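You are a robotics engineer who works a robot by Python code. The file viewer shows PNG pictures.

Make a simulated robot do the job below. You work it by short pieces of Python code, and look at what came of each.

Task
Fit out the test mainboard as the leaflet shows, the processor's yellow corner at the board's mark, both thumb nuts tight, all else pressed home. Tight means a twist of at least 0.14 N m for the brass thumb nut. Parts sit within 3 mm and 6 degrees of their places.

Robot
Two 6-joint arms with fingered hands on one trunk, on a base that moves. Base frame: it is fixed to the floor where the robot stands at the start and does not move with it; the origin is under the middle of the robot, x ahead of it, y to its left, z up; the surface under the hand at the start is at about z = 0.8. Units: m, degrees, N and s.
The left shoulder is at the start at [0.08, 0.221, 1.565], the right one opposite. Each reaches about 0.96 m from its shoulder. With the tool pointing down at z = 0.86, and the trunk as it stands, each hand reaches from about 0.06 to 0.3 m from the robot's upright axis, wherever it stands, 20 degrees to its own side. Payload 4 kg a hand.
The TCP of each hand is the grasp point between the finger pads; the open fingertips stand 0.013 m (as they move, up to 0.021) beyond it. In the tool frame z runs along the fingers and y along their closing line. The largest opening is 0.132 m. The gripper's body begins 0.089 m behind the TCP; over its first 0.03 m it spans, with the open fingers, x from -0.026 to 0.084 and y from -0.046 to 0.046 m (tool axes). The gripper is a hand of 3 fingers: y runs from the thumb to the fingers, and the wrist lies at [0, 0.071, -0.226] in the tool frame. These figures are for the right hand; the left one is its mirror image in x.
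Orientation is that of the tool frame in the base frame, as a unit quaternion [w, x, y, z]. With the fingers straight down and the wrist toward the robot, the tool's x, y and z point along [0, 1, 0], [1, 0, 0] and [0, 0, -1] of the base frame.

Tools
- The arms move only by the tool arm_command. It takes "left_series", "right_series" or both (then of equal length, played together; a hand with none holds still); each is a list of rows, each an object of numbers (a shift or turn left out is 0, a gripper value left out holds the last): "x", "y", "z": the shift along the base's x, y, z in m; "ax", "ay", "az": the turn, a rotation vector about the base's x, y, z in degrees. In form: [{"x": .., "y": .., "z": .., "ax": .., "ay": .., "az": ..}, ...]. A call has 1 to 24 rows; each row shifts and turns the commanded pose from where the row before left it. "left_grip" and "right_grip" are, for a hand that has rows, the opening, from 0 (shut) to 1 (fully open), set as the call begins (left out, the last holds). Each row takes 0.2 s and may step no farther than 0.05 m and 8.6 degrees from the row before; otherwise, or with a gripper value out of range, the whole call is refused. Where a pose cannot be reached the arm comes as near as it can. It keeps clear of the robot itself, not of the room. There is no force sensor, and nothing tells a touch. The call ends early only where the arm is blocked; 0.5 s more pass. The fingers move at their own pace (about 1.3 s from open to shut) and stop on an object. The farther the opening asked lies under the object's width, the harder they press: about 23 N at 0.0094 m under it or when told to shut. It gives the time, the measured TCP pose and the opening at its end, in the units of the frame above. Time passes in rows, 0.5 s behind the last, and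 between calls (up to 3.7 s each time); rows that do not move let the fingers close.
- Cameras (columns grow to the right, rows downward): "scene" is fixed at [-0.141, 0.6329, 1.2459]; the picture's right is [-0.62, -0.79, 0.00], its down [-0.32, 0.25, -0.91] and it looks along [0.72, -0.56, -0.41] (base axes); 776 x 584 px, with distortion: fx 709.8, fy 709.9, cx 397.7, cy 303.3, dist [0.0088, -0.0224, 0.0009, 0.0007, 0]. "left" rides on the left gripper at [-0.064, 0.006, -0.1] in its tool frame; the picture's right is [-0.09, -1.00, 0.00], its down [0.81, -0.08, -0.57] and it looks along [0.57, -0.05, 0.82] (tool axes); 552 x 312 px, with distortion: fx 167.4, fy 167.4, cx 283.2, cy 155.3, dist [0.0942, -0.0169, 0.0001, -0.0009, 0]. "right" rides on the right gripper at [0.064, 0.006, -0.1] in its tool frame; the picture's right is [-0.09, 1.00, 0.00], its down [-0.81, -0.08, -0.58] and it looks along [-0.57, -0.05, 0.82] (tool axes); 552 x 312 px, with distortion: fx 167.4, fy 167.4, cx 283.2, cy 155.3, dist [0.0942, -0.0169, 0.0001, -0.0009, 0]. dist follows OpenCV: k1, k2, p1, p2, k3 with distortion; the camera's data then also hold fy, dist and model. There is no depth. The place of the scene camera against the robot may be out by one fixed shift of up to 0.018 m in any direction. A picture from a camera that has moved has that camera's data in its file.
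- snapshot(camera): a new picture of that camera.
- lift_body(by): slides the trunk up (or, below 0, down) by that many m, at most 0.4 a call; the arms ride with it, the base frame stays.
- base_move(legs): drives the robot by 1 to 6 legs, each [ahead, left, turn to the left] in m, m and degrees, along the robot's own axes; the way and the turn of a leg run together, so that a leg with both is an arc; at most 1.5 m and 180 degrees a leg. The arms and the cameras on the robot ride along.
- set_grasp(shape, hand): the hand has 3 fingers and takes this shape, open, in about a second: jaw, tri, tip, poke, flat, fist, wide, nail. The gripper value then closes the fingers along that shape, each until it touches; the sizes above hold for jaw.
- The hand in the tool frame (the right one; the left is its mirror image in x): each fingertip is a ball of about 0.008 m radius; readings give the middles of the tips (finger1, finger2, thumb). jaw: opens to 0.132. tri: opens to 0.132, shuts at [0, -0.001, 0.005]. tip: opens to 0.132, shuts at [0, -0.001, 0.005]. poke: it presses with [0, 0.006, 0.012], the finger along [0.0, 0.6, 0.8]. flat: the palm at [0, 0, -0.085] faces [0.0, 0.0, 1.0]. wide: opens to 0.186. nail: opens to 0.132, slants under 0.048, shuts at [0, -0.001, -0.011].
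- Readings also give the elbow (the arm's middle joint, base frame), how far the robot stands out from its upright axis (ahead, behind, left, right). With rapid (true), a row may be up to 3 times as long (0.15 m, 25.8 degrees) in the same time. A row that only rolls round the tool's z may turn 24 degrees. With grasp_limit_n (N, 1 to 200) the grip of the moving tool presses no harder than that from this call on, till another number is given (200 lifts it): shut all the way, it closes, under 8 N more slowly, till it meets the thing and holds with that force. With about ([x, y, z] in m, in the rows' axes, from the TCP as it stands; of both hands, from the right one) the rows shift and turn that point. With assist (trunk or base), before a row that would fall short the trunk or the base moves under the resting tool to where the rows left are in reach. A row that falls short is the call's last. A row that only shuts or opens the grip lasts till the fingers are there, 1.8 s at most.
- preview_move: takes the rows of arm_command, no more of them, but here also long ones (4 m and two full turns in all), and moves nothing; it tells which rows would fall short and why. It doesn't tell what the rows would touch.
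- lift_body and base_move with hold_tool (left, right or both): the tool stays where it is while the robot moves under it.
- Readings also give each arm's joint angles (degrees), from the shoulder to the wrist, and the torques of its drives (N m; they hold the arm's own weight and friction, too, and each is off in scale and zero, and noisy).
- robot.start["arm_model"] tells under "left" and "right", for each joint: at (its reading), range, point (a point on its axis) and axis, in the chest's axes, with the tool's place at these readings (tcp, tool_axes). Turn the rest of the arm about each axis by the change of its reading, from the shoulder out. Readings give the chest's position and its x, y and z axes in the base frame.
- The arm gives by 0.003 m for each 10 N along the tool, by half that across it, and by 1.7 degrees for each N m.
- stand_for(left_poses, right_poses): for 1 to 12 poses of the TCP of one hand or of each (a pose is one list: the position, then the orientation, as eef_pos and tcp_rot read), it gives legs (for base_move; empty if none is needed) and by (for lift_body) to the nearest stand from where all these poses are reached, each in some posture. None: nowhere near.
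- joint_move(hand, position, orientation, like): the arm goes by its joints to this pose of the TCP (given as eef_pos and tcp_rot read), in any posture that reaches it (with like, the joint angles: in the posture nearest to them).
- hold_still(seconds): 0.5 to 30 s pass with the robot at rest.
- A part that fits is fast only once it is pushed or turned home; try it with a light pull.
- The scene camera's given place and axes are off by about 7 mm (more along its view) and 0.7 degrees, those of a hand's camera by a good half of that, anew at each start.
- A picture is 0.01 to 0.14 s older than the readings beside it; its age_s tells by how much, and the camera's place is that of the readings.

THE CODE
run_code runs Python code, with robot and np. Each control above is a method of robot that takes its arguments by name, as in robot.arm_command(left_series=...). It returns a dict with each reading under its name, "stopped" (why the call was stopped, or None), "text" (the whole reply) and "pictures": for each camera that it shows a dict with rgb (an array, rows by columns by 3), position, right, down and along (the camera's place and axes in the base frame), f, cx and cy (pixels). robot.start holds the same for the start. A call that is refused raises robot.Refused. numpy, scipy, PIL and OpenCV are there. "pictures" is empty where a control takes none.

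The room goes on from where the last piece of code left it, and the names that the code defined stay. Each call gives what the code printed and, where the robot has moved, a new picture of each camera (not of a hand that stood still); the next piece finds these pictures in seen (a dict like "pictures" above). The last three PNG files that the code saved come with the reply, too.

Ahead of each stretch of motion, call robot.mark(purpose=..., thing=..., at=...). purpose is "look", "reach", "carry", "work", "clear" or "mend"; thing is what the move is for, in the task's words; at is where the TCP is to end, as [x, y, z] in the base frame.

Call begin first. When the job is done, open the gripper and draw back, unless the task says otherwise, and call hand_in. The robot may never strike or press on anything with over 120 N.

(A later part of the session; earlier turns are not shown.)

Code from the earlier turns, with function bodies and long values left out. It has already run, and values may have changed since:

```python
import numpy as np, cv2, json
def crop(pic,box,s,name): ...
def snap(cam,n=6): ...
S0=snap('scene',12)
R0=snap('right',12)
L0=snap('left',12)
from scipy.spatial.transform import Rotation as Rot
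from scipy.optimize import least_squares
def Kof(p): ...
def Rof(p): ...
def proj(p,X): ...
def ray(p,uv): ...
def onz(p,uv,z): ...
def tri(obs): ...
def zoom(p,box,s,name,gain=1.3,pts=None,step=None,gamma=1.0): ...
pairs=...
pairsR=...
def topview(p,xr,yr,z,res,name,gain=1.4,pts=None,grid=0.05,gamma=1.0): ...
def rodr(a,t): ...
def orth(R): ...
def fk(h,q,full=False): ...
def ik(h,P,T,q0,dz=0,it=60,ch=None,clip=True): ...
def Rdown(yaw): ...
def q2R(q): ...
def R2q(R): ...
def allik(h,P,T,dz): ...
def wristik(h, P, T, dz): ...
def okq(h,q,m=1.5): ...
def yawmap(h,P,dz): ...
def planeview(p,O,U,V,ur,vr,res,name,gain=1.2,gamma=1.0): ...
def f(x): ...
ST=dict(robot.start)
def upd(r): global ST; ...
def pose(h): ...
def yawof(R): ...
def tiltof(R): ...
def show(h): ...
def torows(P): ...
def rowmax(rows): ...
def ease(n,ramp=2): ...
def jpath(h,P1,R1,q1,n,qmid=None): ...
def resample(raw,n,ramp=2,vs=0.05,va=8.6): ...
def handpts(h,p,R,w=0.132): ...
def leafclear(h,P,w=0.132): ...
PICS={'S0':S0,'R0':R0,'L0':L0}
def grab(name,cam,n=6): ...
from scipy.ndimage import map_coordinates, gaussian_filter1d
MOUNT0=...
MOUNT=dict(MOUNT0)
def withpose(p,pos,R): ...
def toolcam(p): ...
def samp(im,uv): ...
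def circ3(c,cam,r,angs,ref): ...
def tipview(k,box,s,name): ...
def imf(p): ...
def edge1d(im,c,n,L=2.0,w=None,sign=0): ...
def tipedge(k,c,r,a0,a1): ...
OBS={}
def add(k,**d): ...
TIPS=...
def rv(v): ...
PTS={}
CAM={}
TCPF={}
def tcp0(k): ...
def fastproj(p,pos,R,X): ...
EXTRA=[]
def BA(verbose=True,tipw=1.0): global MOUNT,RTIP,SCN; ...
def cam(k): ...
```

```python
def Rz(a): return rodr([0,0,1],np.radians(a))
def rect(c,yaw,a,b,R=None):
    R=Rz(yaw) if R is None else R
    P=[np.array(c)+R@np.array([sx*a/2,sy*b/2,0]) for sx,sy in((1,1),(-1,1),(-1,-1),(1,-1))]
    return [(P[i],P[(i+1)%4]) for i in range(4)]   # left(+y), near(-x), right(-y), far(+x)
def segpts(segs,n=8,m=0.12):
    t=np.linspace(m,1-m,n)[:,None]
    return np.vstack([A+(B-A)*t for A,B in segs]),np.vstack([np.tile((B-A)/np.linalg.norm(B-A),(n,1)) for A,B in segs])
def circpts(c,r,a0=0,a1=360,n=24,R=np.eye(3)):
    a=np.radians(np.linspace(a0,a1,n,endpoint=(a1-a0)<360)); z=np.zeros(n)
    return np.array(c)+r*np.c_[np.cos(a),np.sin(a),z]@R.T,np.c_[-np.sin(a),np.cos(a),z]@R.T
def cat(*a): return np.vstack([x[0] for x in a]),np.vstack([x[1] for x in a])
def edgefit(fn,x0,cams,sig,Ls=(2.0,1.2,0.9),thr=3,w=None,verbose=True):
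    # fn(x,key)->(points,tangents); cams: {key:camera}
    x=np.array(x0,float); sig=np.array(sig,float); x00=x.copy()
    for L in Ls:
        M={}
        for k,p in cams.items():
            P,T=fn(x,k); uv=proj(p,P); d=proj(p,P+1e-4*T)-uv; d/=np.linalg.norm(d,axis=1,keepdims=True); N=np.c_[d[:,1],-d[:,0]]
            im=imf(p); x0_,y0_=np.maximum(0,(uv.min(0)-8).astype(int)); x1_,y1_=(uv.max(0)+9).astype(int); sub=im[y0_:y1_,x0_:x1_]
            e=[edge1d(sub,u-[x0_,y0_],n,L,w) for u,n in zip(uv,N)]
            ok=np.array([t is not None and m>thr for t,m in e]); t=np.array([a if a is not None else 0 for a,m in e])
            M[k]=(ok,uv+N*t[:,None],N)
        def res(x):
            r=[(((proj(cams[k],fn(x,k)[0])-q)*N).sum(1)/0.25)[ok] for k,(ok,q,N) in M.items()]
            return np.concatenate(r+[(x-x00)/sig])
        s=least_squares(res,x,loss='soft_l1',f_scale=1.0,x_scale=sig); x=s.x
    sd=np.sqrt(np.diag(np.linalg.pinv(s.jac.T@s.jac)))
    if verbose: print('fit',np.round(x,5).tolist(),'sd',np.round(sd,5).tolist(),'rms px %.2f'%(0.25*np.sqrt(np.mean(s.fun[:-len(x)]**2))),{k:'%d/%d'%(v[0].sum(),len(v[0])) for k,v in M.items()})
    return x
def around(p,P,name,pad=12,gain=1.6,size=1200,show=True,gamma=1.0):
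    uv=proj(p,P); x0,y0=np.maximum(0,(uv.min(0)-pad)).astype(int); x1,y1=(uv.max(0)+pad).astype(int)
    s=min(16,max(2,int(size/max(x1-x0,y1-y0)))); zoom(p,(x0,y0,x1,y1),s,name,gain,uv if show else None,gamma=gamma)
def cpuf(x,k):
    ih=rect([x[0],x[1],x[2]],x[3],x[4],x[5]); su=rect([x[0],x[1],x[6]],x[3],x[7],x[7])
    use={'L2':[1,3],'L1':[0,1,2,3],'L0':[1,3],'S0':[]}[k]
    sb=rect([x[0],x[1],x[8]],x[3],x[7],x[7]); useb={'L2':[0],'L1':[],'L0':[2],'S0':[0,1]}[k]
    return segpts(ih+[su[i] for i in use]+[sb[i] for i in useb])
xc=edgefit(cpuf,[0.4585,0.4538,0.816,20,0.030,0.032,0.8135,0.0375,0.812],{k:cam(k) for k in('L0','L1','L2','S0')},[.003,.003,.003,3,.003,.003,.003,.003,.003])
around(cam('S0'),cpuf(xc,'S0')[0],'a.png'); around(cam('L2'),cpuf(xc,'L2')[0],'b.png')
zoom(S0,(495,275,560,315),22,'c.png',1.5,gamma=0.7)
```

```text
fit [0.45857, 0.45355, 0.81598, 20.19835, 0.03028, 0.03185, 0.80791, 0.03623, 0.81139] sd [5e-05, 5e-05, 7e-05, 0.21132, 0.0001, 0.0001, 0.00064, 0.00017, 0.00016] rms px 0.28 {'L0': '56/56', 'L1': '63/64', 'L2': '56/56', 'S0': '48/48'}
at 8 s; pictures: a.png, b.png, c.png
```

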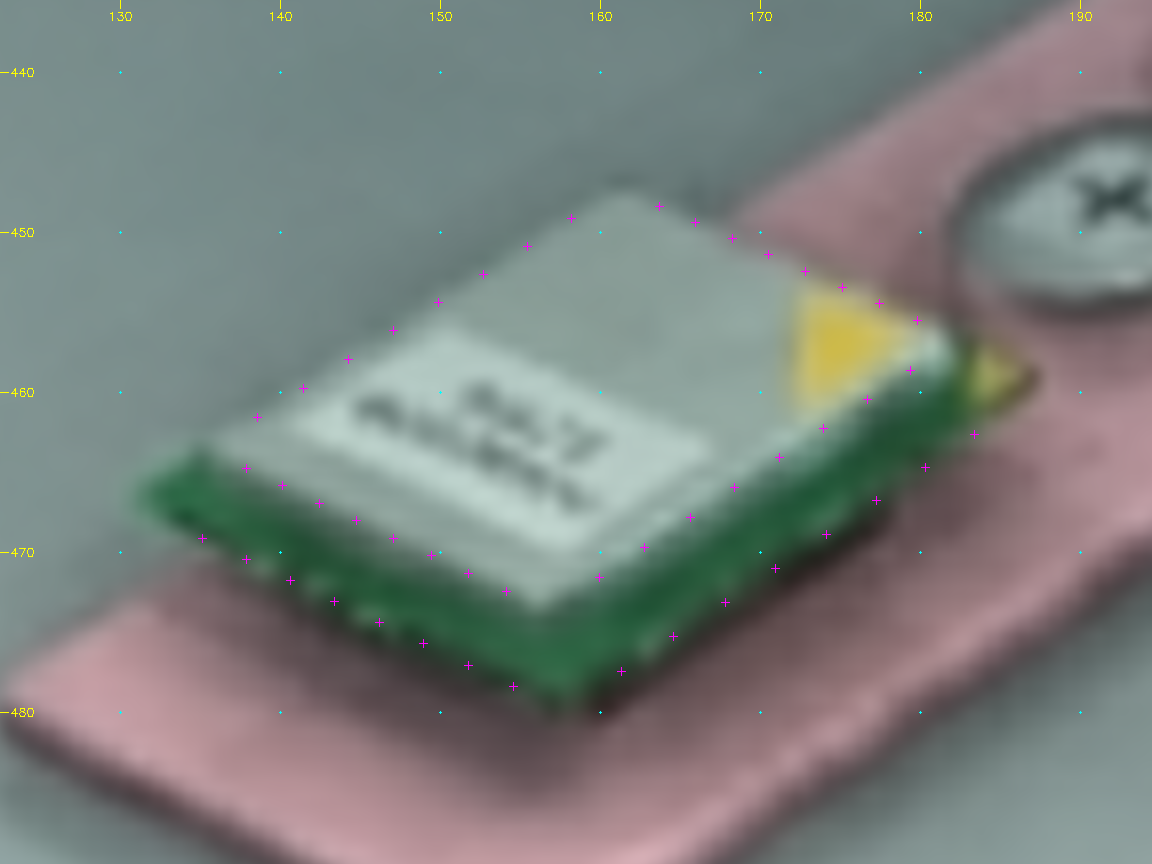

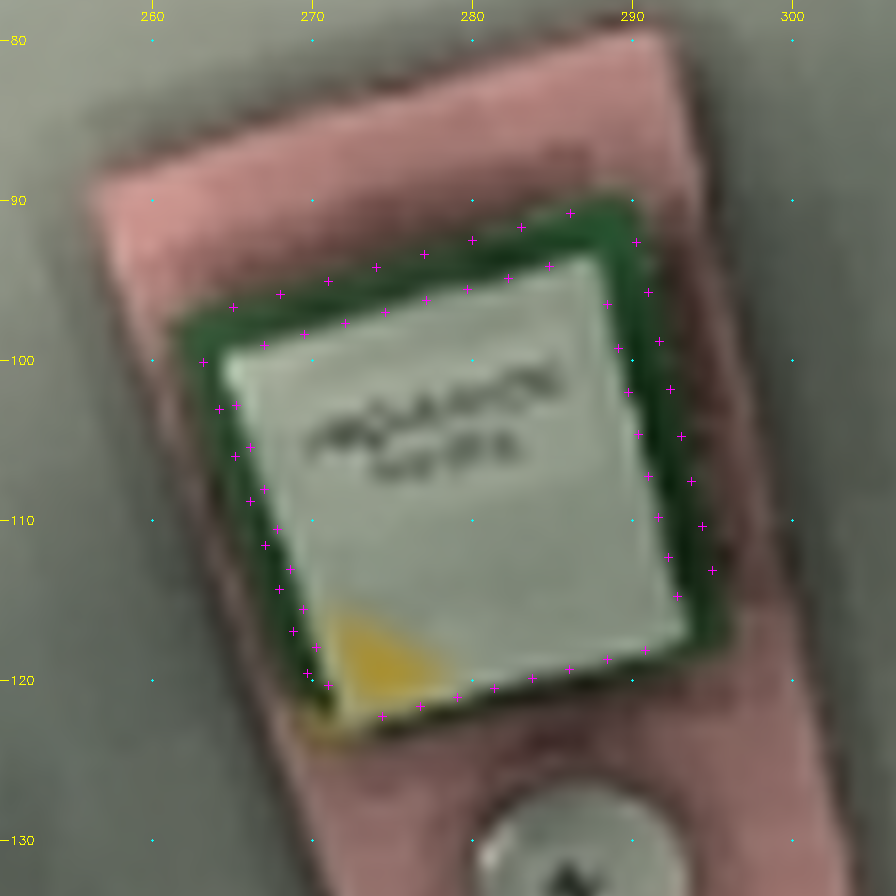

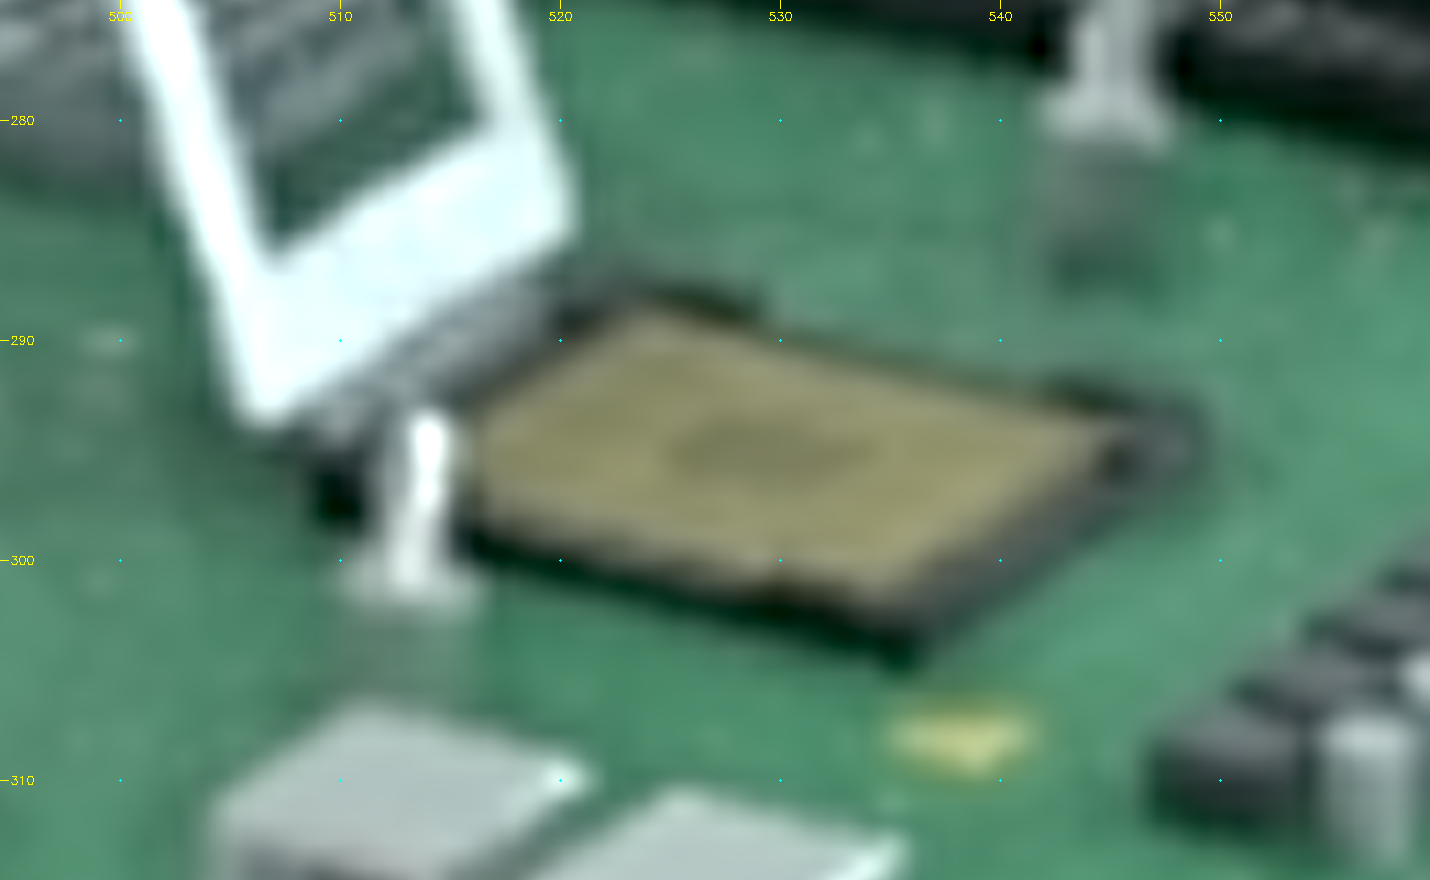

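```python
CUR={'left':TCPF['L2'],'right':TCPF['R2']}
def slerp(A,B,u): return rv(Rot.from_matrix(B@A.T).as_rotvec()*u)@A
def path(way,blend=0.0,n=None,vs=0.05,va=8.6,ramp=2):
    raw=[]
    for (a,A),(b,B) in zip(way[:-1],way[1:]):
        m=max(2,int(max(np.linalg.norm(b-a)/0.002,np.degrees(np.linalg.norm(Rot.from_matrix(B@A.T).as_rotvec()))/0.5)))
        raw+=[(a+(b-a)*u,slerp(A,B,u)) for u in np.linspace(0,1,m,endpoint=False)]
    raw.append(way[-1])
    if blend>0:
        P=np.array([p for p,R in raw]); k=int(blend/0.002); Q=P.copy()
        for i in range(len(P)):
            j=min(k,i,len(P)-1-i); Q[i]=P[i-j:i+j+1].mean(0)
        raw=[(q,R) for q,(p,R) in zip(Q,raw)]
    return resample(raw,n,ramp,vs,va)
def W(p,R): return (np.array(p,float),Rdown(R) if np.isscalar(R) else np.array(R))
def plan(h,*way,**k): return path([CUR[h]]+list(way),**k)
def play(h,P,grip=None,hold=0,quiet=False,**kw):
    rows=torows(P)+[dict(x=0.)]*hold
    a={h+'_series':rows}
    if grip is not None: a[h+'_grip']=float(grip)
    r=upd(robot.arm_command(**a,**kw)); CUR[h]=P[-1]
    if not quiet: report(h)
    return r
def report(h):
    p,R=pose(h); print('%s t=%.1f p=%s err(mm)=%s yaw=%.2f tilt=%s w=%.4f q=%s stop=%s'%(h,ST['time'],p,((p-CUR[h][0])*1e3).round(1),yawof(R),tiltof(R).round(2),ST[h+'_width'],ST[h+'_joint angles'],ST['stopped']))
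    t=ST['text'].split('\n')
    for l in t:
        if not any(l.startswith(k) for k in ('time','left_','right_','trunk','robot x','stands','chest')): print('   >',l)
def go(h,*way,grip=None,hold=0,kw={},**k): return play(h,plan(h,*way,**k),grip,hold,**kw)
def grip(h,g,n=1,**kw): return play(h,[CUR[h]]*(n+1),g,**kw)
Rg=Rdown(200.2); Pg=np.array([0.45857,0.45355,0.8208])+0.0008*Rg[:,1]
go('left',W(Pg+[0,0,0.024],Rg),vs=0.03)
grab('L3','left')
around(cam('L3'),cpuf(np.r_[xc[:6],0.813,0.0375,0.8114],'L2')[0],'a.png',pad=45)
```

```text
left t=9.7 p=[0.4592 0.4532 0.845 ] err(mm)=[ 1.4 -0.1  0.2] yaw=200.20 tilt=[-0.16 -0.03] w=0.0589 q=[33.7, -1.0, 0.0, 99.2, 9.9, -59.5, 164.6] stop=None
   > left joints allow a turn about the tool's z of: [100.0, 0.0]
at 10 s; pictures: scene, left, a.png
```

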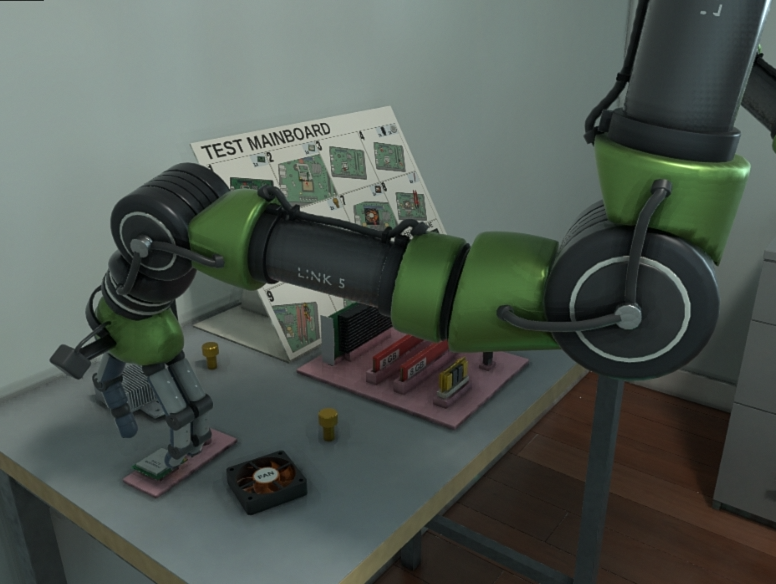

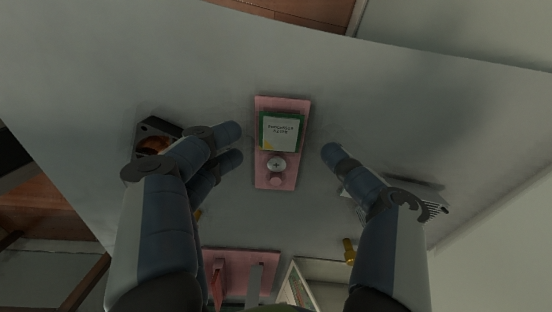

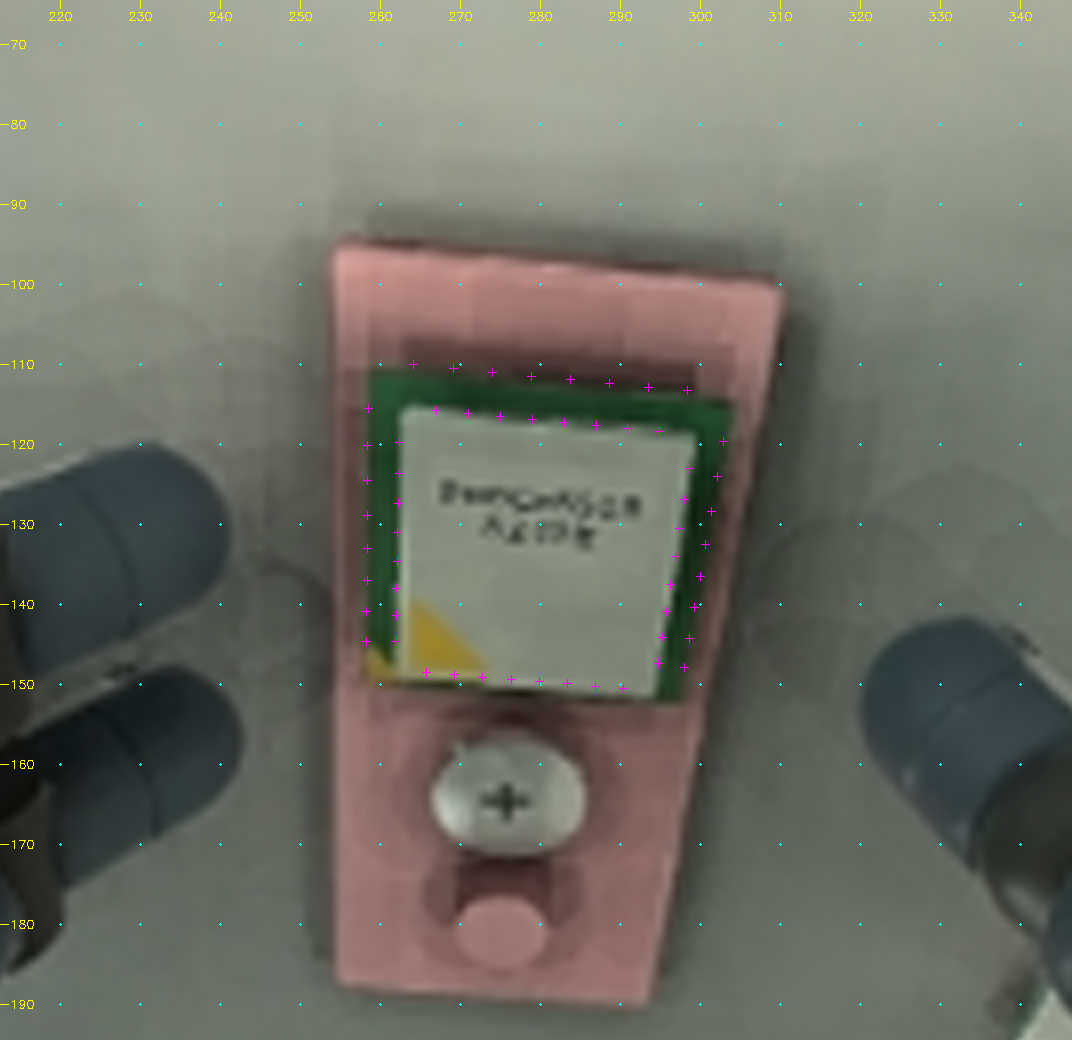

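```python
add('L3',ihs3=(262.6,115.2),ihs4=(299.6,118.5),ihs1=(294.3,151.3),ihs2=(262,148.9),cell=(275.6,164.5),post=(275.3,180.9),mat3=(254,95.2),mat4=(310.5,99.9),mat1=(293.3,190.1),mat2=(254.6,187.2))
s=BA()
print(TCPF['L3'][0],CUR['left'][0],yawof(TCPF['L3'][1]),tiltof(TCPF['L3'][1]))
def cpuf2(x,k):
    ih=rect([x[0],x[1],x[2]],x[3],x[4],x[5]); return segpts(ih)
xc2=edgefit(cpuf2,xc[:6],{k:cam(k) for k in('L0','L1','L2','L3','S0')},[.003,.003,.003,3,.003,.003])
CUR['left']=TCPF['L3']
Rg=Rdown(xc2[3]+180); Pg=np.array([xc2[0],xc2[1],xc2[2]+0.0046])+0.0008*Rg[:,1]; print(Pg)
if np.linalg.norm(Pg[:2]-CUR['left'][0][:2])<0.003:
    go('left',W(Pg,Rg),vs=0.012,grip=0.38)
    grip('left',0.0,grasp_limit_n=10)
    grab('L4','left'); print(ST['left_fingertips'])
    zoom(L4,(215,100,345,200),10,'a.png',1.7)
    grab('S4','scene'); zoom(S4,(105,410,225,505),11,'b.png',1.7)
```

```text
scene [  2.5686  -8.4732 -14.4824] [ 0.5673 -0.0732  0.064 ]
left mm [-5.58 -1.64 -2.64] +- [0.51 0.52 0.58] deg [-0.03 -0.03  0.08] +- [0.13 0.14 0.13]
right mm [-0.33 -0.47  2.74] +- [0.58 0.59 0.69] deg [ 0.16  0.53 -0.37] +- [0.19 0.17 0.17]
rtip 0.00828427229827071
L0 rms 0.15 [] [0.2 0.2 0.4]
L1 rms 0.22 [] [ 0.1 -0.1 -0.2]
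L2 rms 0.22 [] [-0.2 -0.   0.2]
L3 rms 0.33 [] [-0.  -0.  -0.2]
R0 rms 0.19 [] [ 0.1 -0.1  0. ]
R2 rms 0.17 [] [-0.1  0.1 -0.1]
S0 rms 0.29 [('ihs4', [1.0, -0.1])] 
[0.4595 0.4539 0.8442] [0.4578 0.4533 0.8448] 200.2423432172089 [-0.1372  0.0188]
fit [0.45866, 0.45358, 0.81662, 20.11069, 0.03021, 0.03195] sd [4e-05, 5e-05, 7e-05, 0.21465, 8e-05, 9e-05] rms px 0.17 {'L0': '32/32', 'L1': '32/32', 'L2': '32/32', 'L3': '32/32', 'S0': '32/32'}
[0.4579 0.4533 0.8212]
left t=11.2 p=[0.4575 0.4519 0.822 ] err(mm)=[-0.4 -1.4  0.8] yaw=200.11 tilt=[0.38 0.15] w=0.0504 q=[33.8, -1.8, 0.0, 96.1, 10.7, -55.1, 163.5] stop=None
   > left joints allow a turn about the tool's z of: [110.0, 0.0]
left t=12.9 p=[0.4572 0.451  0.8241] err(mm)=[-0.7 -2.3  2.9] yaw=200.11 tilt=[0.45 0.24] w=0.0324 q=[33.7, -1.7, 0.0, 96.4, 10.5, -55.4, 163.7] stop=None
   > left joints allow a turn about the tool's z of: [110.0, 0.0]
[[-0.0121, 0.0227, 0.0051], [0.0114, 0.0232, 0.0047], [0.0001, -0.0243, 0.0034]]
at 13 s; pictures: scene, left, a.png, b.png
```

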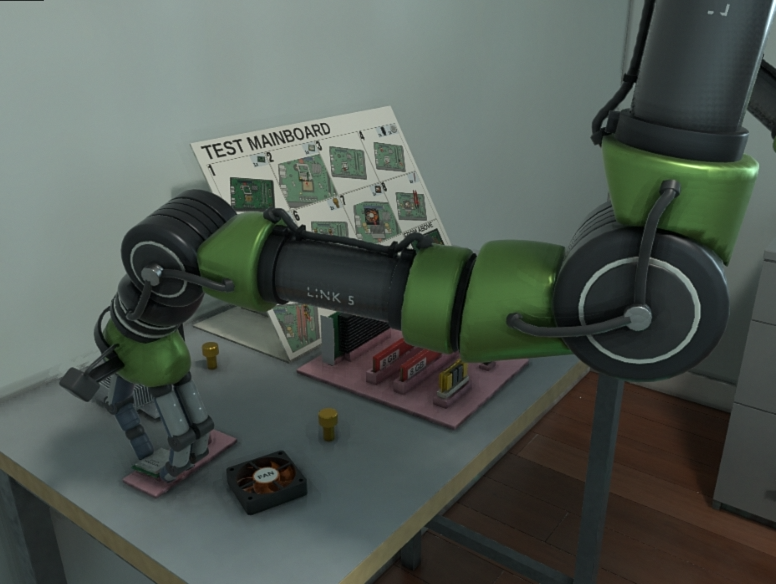

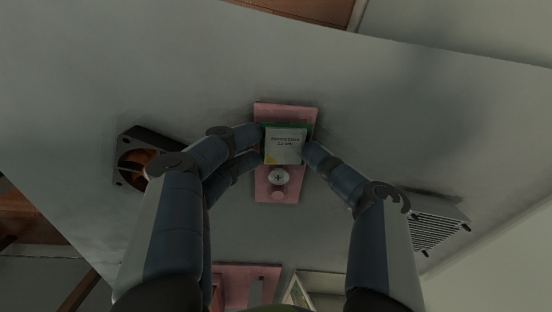

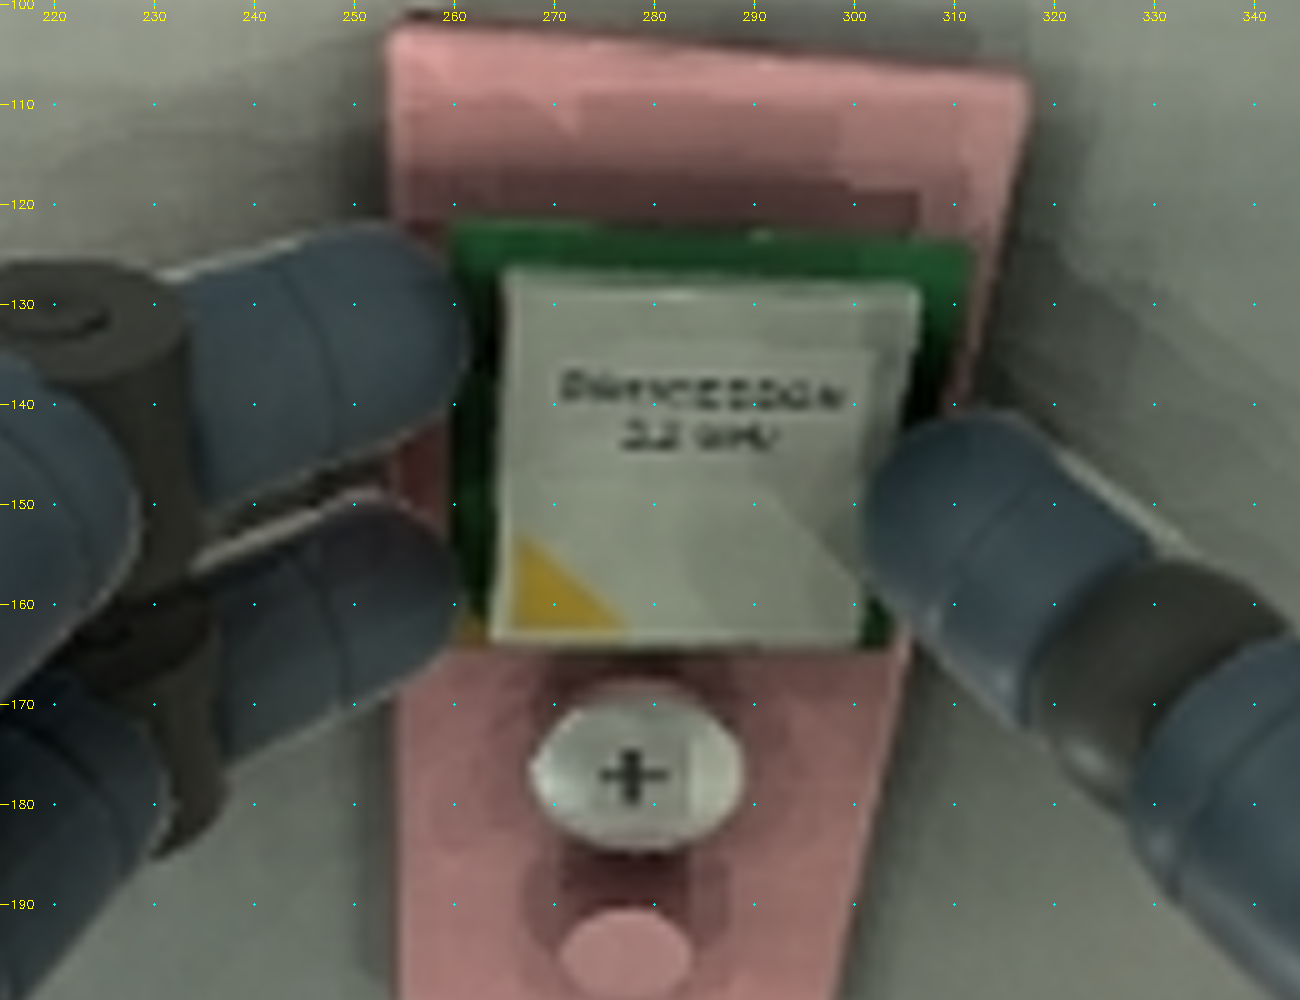

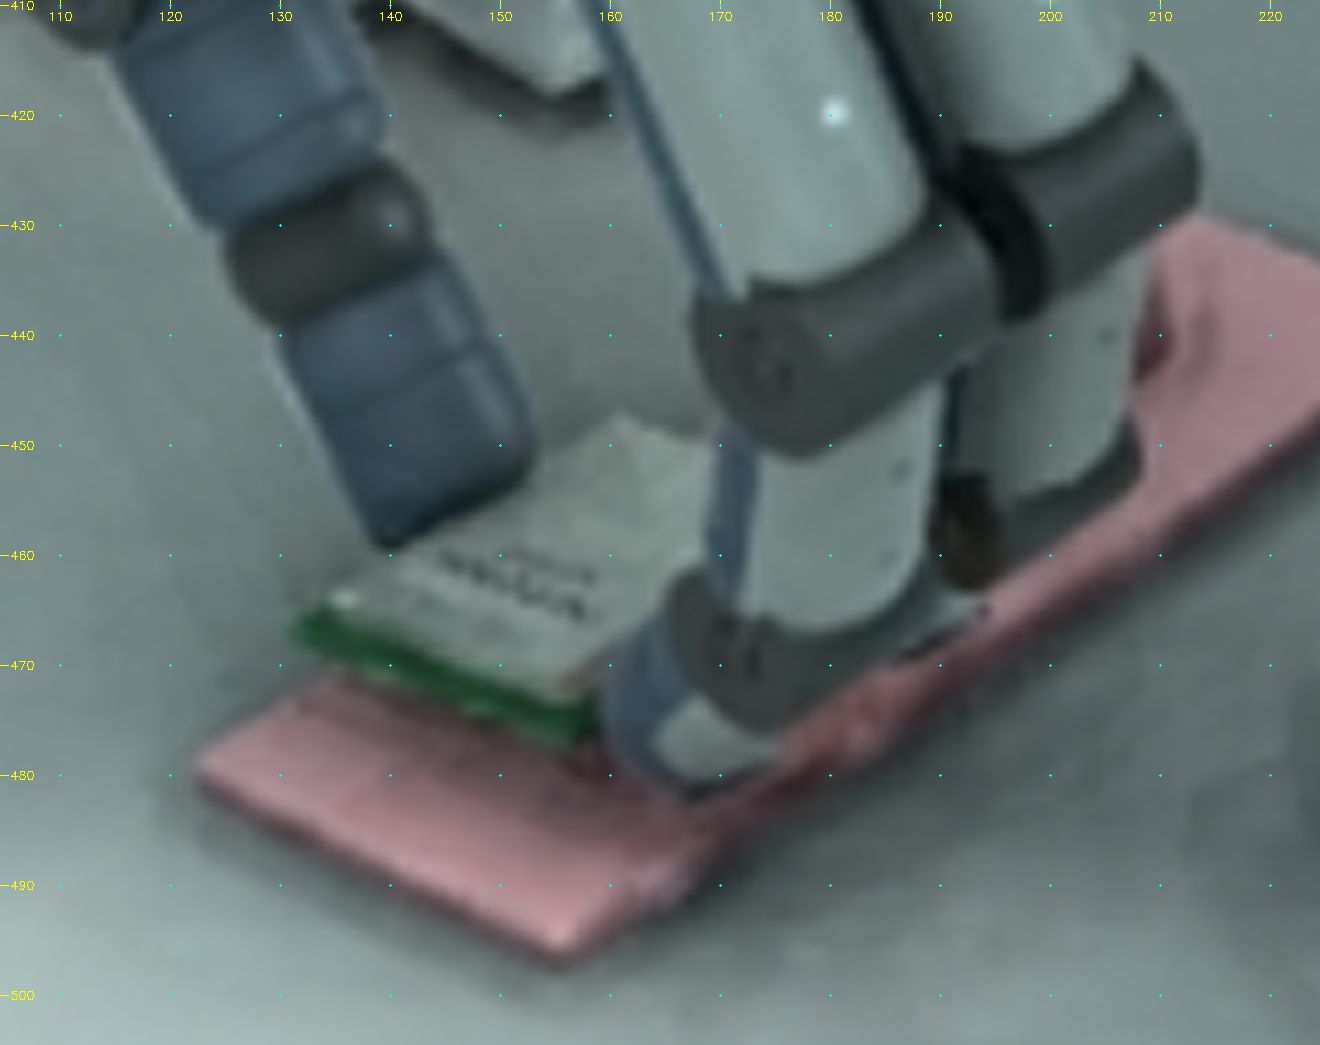

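```python
add('L4',cell=(277.7,177.1),post=(277.1,195.2),mat3=(253.4,102.5),mat4=(317.8,107.5))
def pnp(k,obs=None,prior=None,sp=0.0008,sr=0.002,verbose=True):
    p=PICS[k]; t,M=MOUNT[p['hand']]; P0,R0_=tcp0(k) if prior is None else prior
    obs=obs or {n:o[k] for n,o in OBS.items() if k in o and n in PTS}
    X=np.array([PTS[n] for n in obs]); uv=np.array(list(obs.values()),float)
    def c(x): R=rv(x[3:])@R0_; return P0+x[:3]+R@t,R@M
    def res(x): return np.r_[(fastproj(p,*c(x),X)-uv).ravel()/0.3,x[:3]/sp,x[3:]/sr]
    s=least_squares(res,np.zeros(6),loss='soft_l1',f_scale=2,x_scale=1e-3); x=s.x
    CAM[k]=withpose(p,*c(x)); TCPF[k]=(P0+x[:3],rv(x[3:])@R0_)
    if verbose: print(k,'tcp',TCPF[k][0],'d',(x[:3]*1e3).round(1),'yaw %.2f'%yawof(TCPF[k][1]),tiltof(TCPF[k][1]).round(2),dict(zip(obs,(s.fun[:-6].reshape(-1,2)*0.3).round(1).tolist())))
    return TCPF[k]
pnp('L4')
def cpu6(x,k):
    R=rv(np.radians([x[4],x[5],0]))@Rz(x[3]); c=np.array(x[:3])
    ih=rect(c,0,0.0302,0.0319,R); sb=rect(c+R@[0,0,-0.0046],0,0.0370,0.0370,R)
    if k=='S4': return segpts([ih[0],sb[0]])
    return cat(segpts(ih[:3]+[sb[0]]),segpts([(ih[3][0]*0.35+ih[3][1]*0.65,ih[3][1])],4))
x4=edgefit(cpu6,[0.459,0.4536,0.817,20,0,0],{'L4':cam('L4'),'S4':cam('S4')},[.003,.003,.003,3,4,4],Ls=(2.5,1.5,1))
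around(cam('L4'),cpu6(x4,'L4')[0],'a.png'); around(cam('S4'),cpu6(x4,'S4')[0],'b.png',pad=20)
P,R=TCPF['L4']; print('cpu top in tool',R.T@(x4[:3]-P)); print([P+R@t for t in np.array(ST['left_fingertips'])])
```

```text
L4 tcp [0.4571 0.452  0.8236] d [ 0.1  0.8 -0.9] yaw 200.17 [0.44 0.19] {'cell': [0.1, 0.2], 'post': [0.1, -0.0], 'mat3': [0.3, -0.8], 'mat4': [-0.5, 0.3]}
fit [0.4597, 0.45382, 0.81614, 20.11812, -7.09476, 3.0276] sd [0.0001, 0.00016, 0.00025, 0.56732, 0.51573, 1.03997] rms px 0.29 {'L4': '36/36', 'S4': '16/16'}
cpu top in tool [-0.0007 -0.003   0.0075]
[array([0.4316, 0.4556, 0.8183]), array([0.4392, 0.4334, 0.8187]), array([0.4799, 0.4603, 0.8204])]
at 13 s; pictures: a.png, b.png
```

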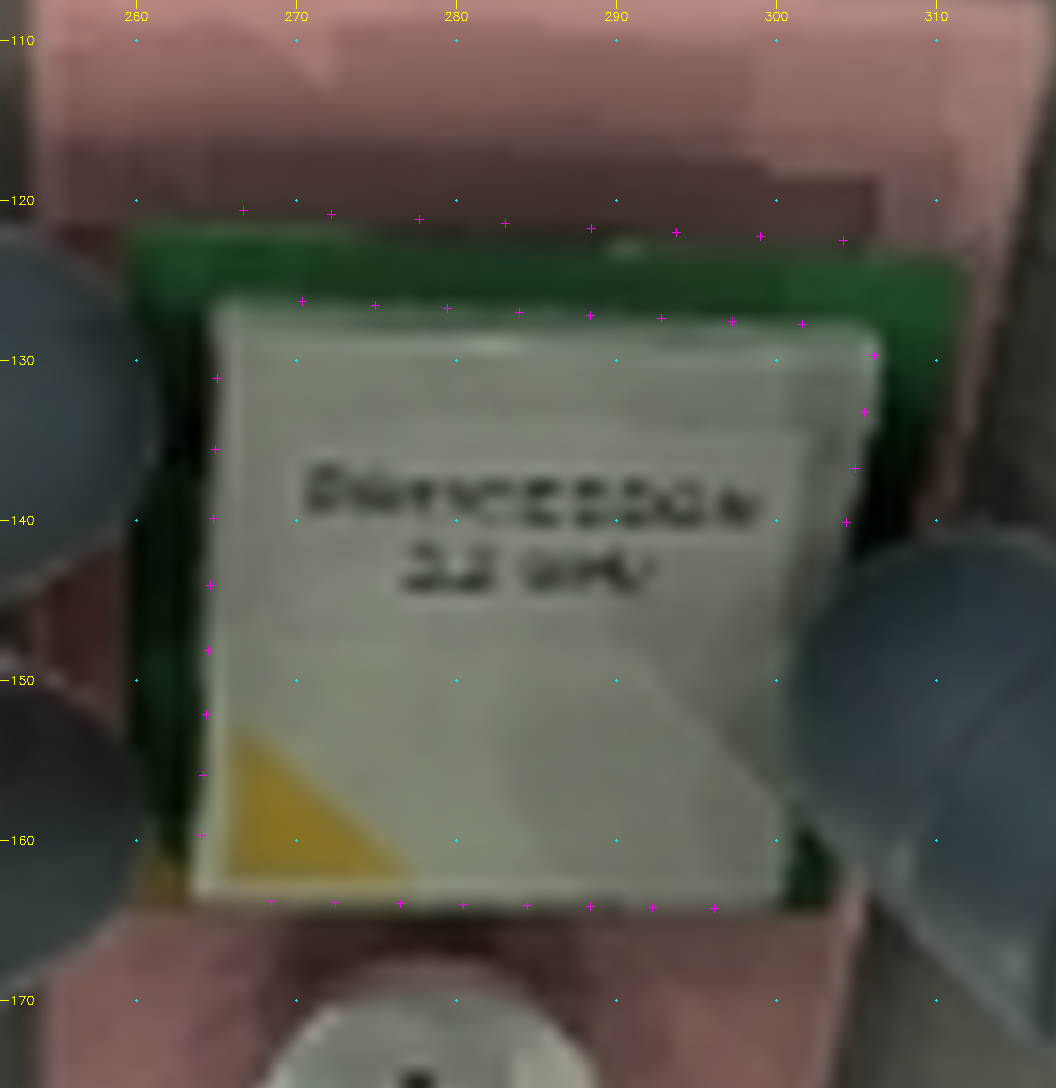

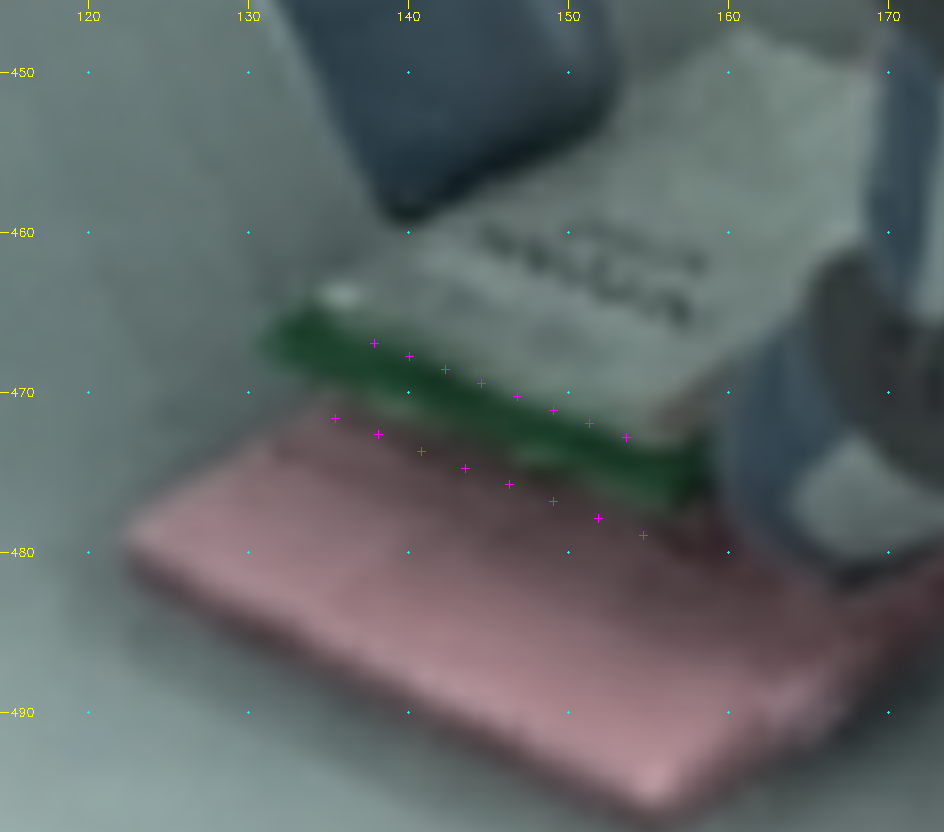

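```python
robot.mark(purpose='mend',thing='processor',at=[0.459,0.453,0.818])
Rg2=rodr(Rg[:,0],np.radians(0.9))@Rg
if Rg2[2,1]<0: Rg2=rodr(Rg[:,0],np.radians(-0.9))@Rg   # fingers' side up, thumb's side down
print(tiltof(Rg2))
Pg2=np.array([Pg[0]+0.0008,Pg[1]+0.001,0.8178])
c=CUR['left']
play('left',[c,c,c]+plan('left',W(Pg2,Rg2),n=2)[1:],grip=0.36)
grab('L5','left'); grab('S5','scene')
zoom(L5,(215,100,345,205),10,'a.png',1.7); zoom(S5,(105,410,225,505),11,'b.png',1.7)
```

```text
[-0.8451 -0.3094]
left t=14.9 p=[0.4583 0.4526 0.8189] err(mm)=[-0.4 -1.7  1.1] yaw=200.27 tilt=[-0.7  -0.21] w=0.0470 q=[33.6, -0.9, 0.0, 95.0, 10.2, -55.8, 163.8] stop=None
   > left joints allow a turn about the tool's z of: [110.0, 0.0]
at 15 s; pictures: scene, left, a.png, b.png
```

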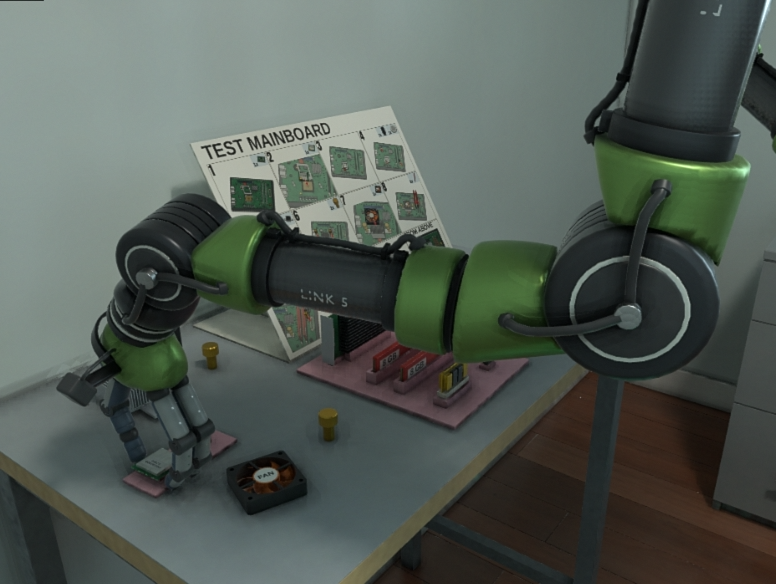

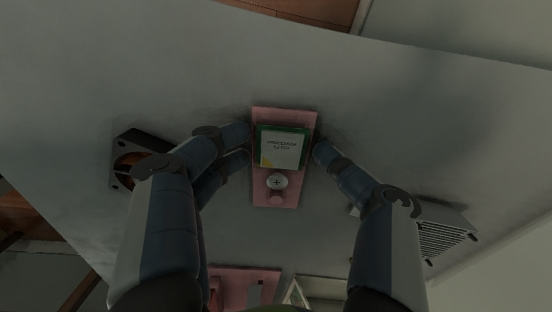

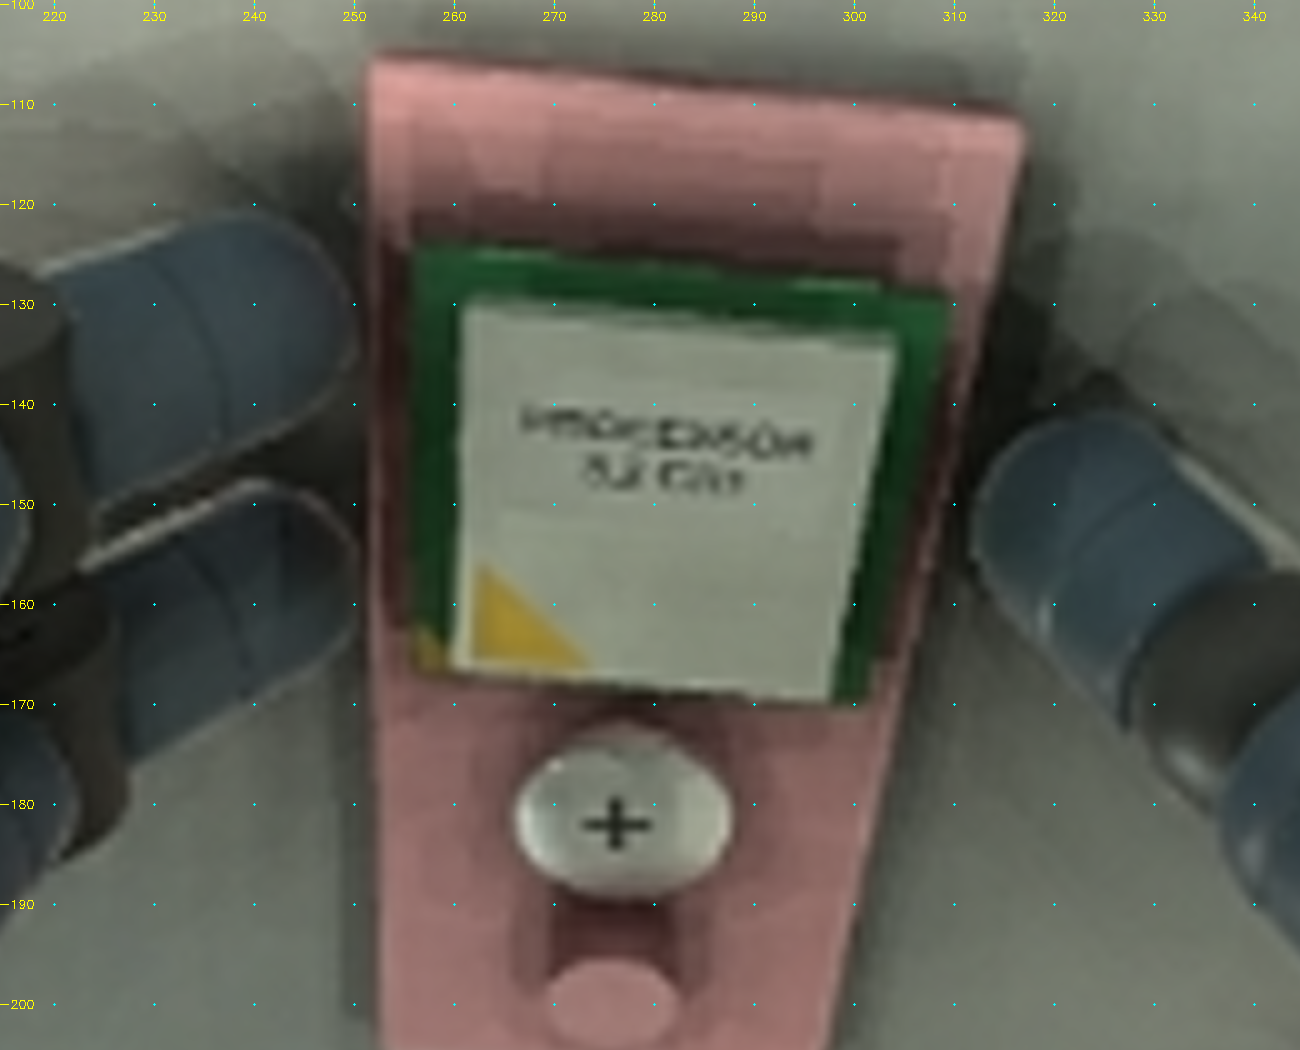

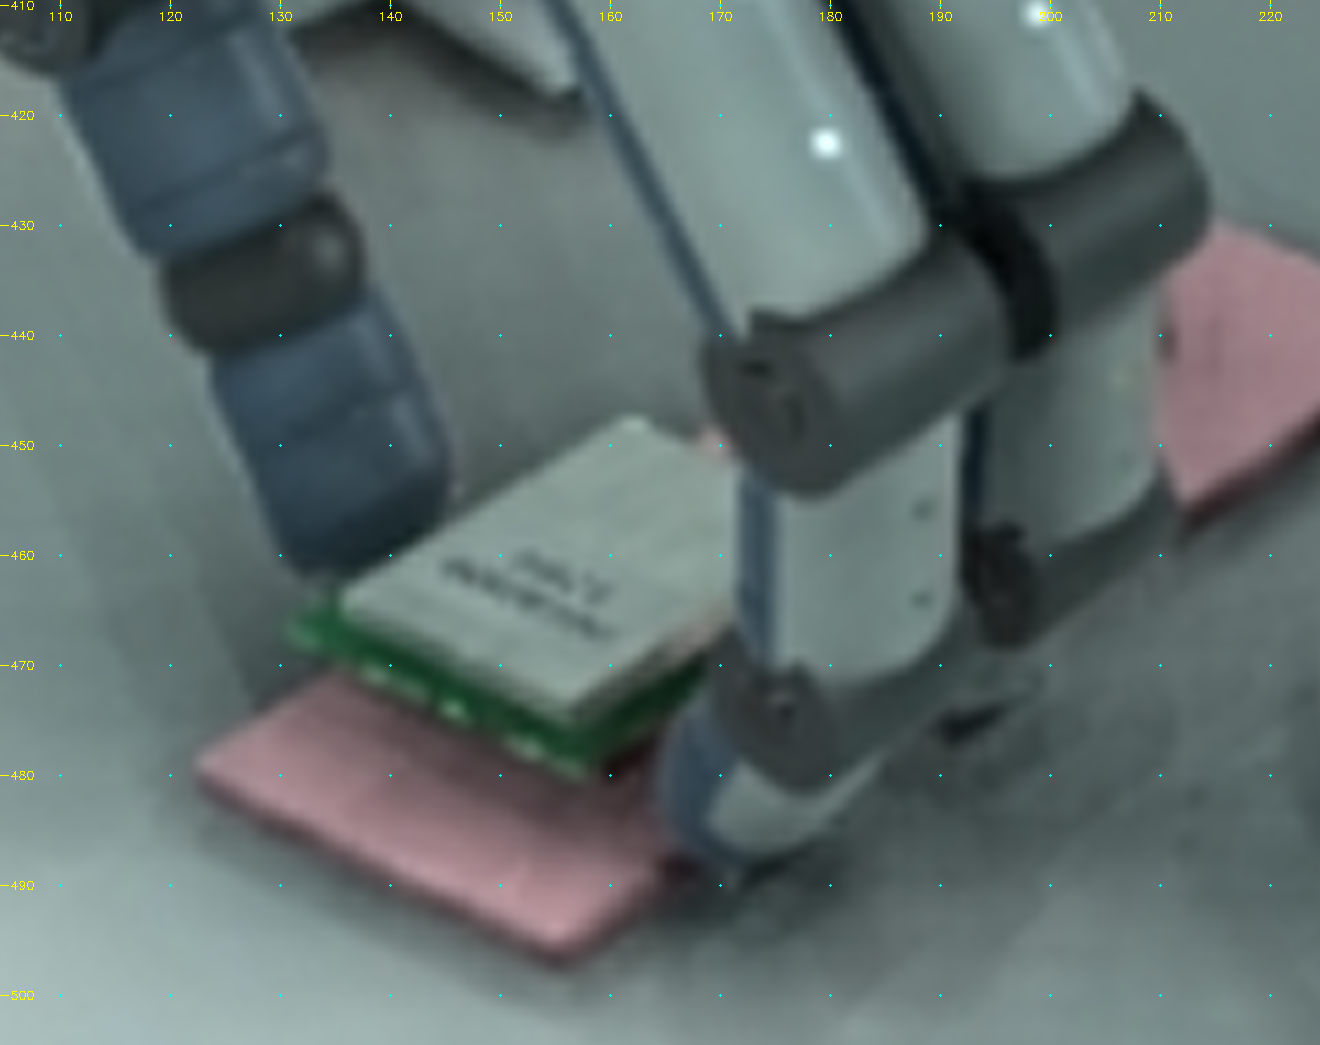

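```python
add('L5',cell=(276.1,182.1),post=(275.7,200),mat3=(251.4,105.2),mat4=(317.3,111.8))
pnp('L5'); P,R=TCPF['L5']; print([P+R@t for t in np.array(ST['left_fingertips'])])
grip('left',0.0,grasp_limit_n=8)
grab('L6','left'); grab('S6','scene'); print(ST['left_fingertips'])
zoom(L6,(215,100,345,205),10,'a.png',1.7); zoom(S6,(105,410,225,505),11,'b.png',1.7)
```

```text
L5 tcp [0.458  0.4534 0.8182] d [-0.6 -0.1 -0.3] yaw 200.28 [-0.66 -0.23] {'cell': [0.3, -0.2], 'post': [-0.1, 0.1], 'mat3': [0.0, -0.1], 'mat4': [-0.2, 0.1]}
[array([0.4246, 0.4543, 0.8131]), array([0.4328, 0.4316, 0.8143]), array([0.4886, 0.4645, 0.814 ])]
left t=16.3 p=[0.4576 0.4538 0.8183] err(mm)=[-1.1 -0.5  0.5] yaw=200.27 tilt=[-0.7  -0.21] w=0.0335 q=[33.6, -1.0, 0.0, 94.9, 10.1, -55.7, 163.8] stop=None
   > left joints allow a turn about the tool's z of: [110.0, 0.0]
[[-0.0124, 0.024, 0.0057], [0.0125, 0.0239, 0.0053], [-0.0001, -0.0234, 0.0034]]
at 16 s; pictures: scene, left, a.png, b.png
```

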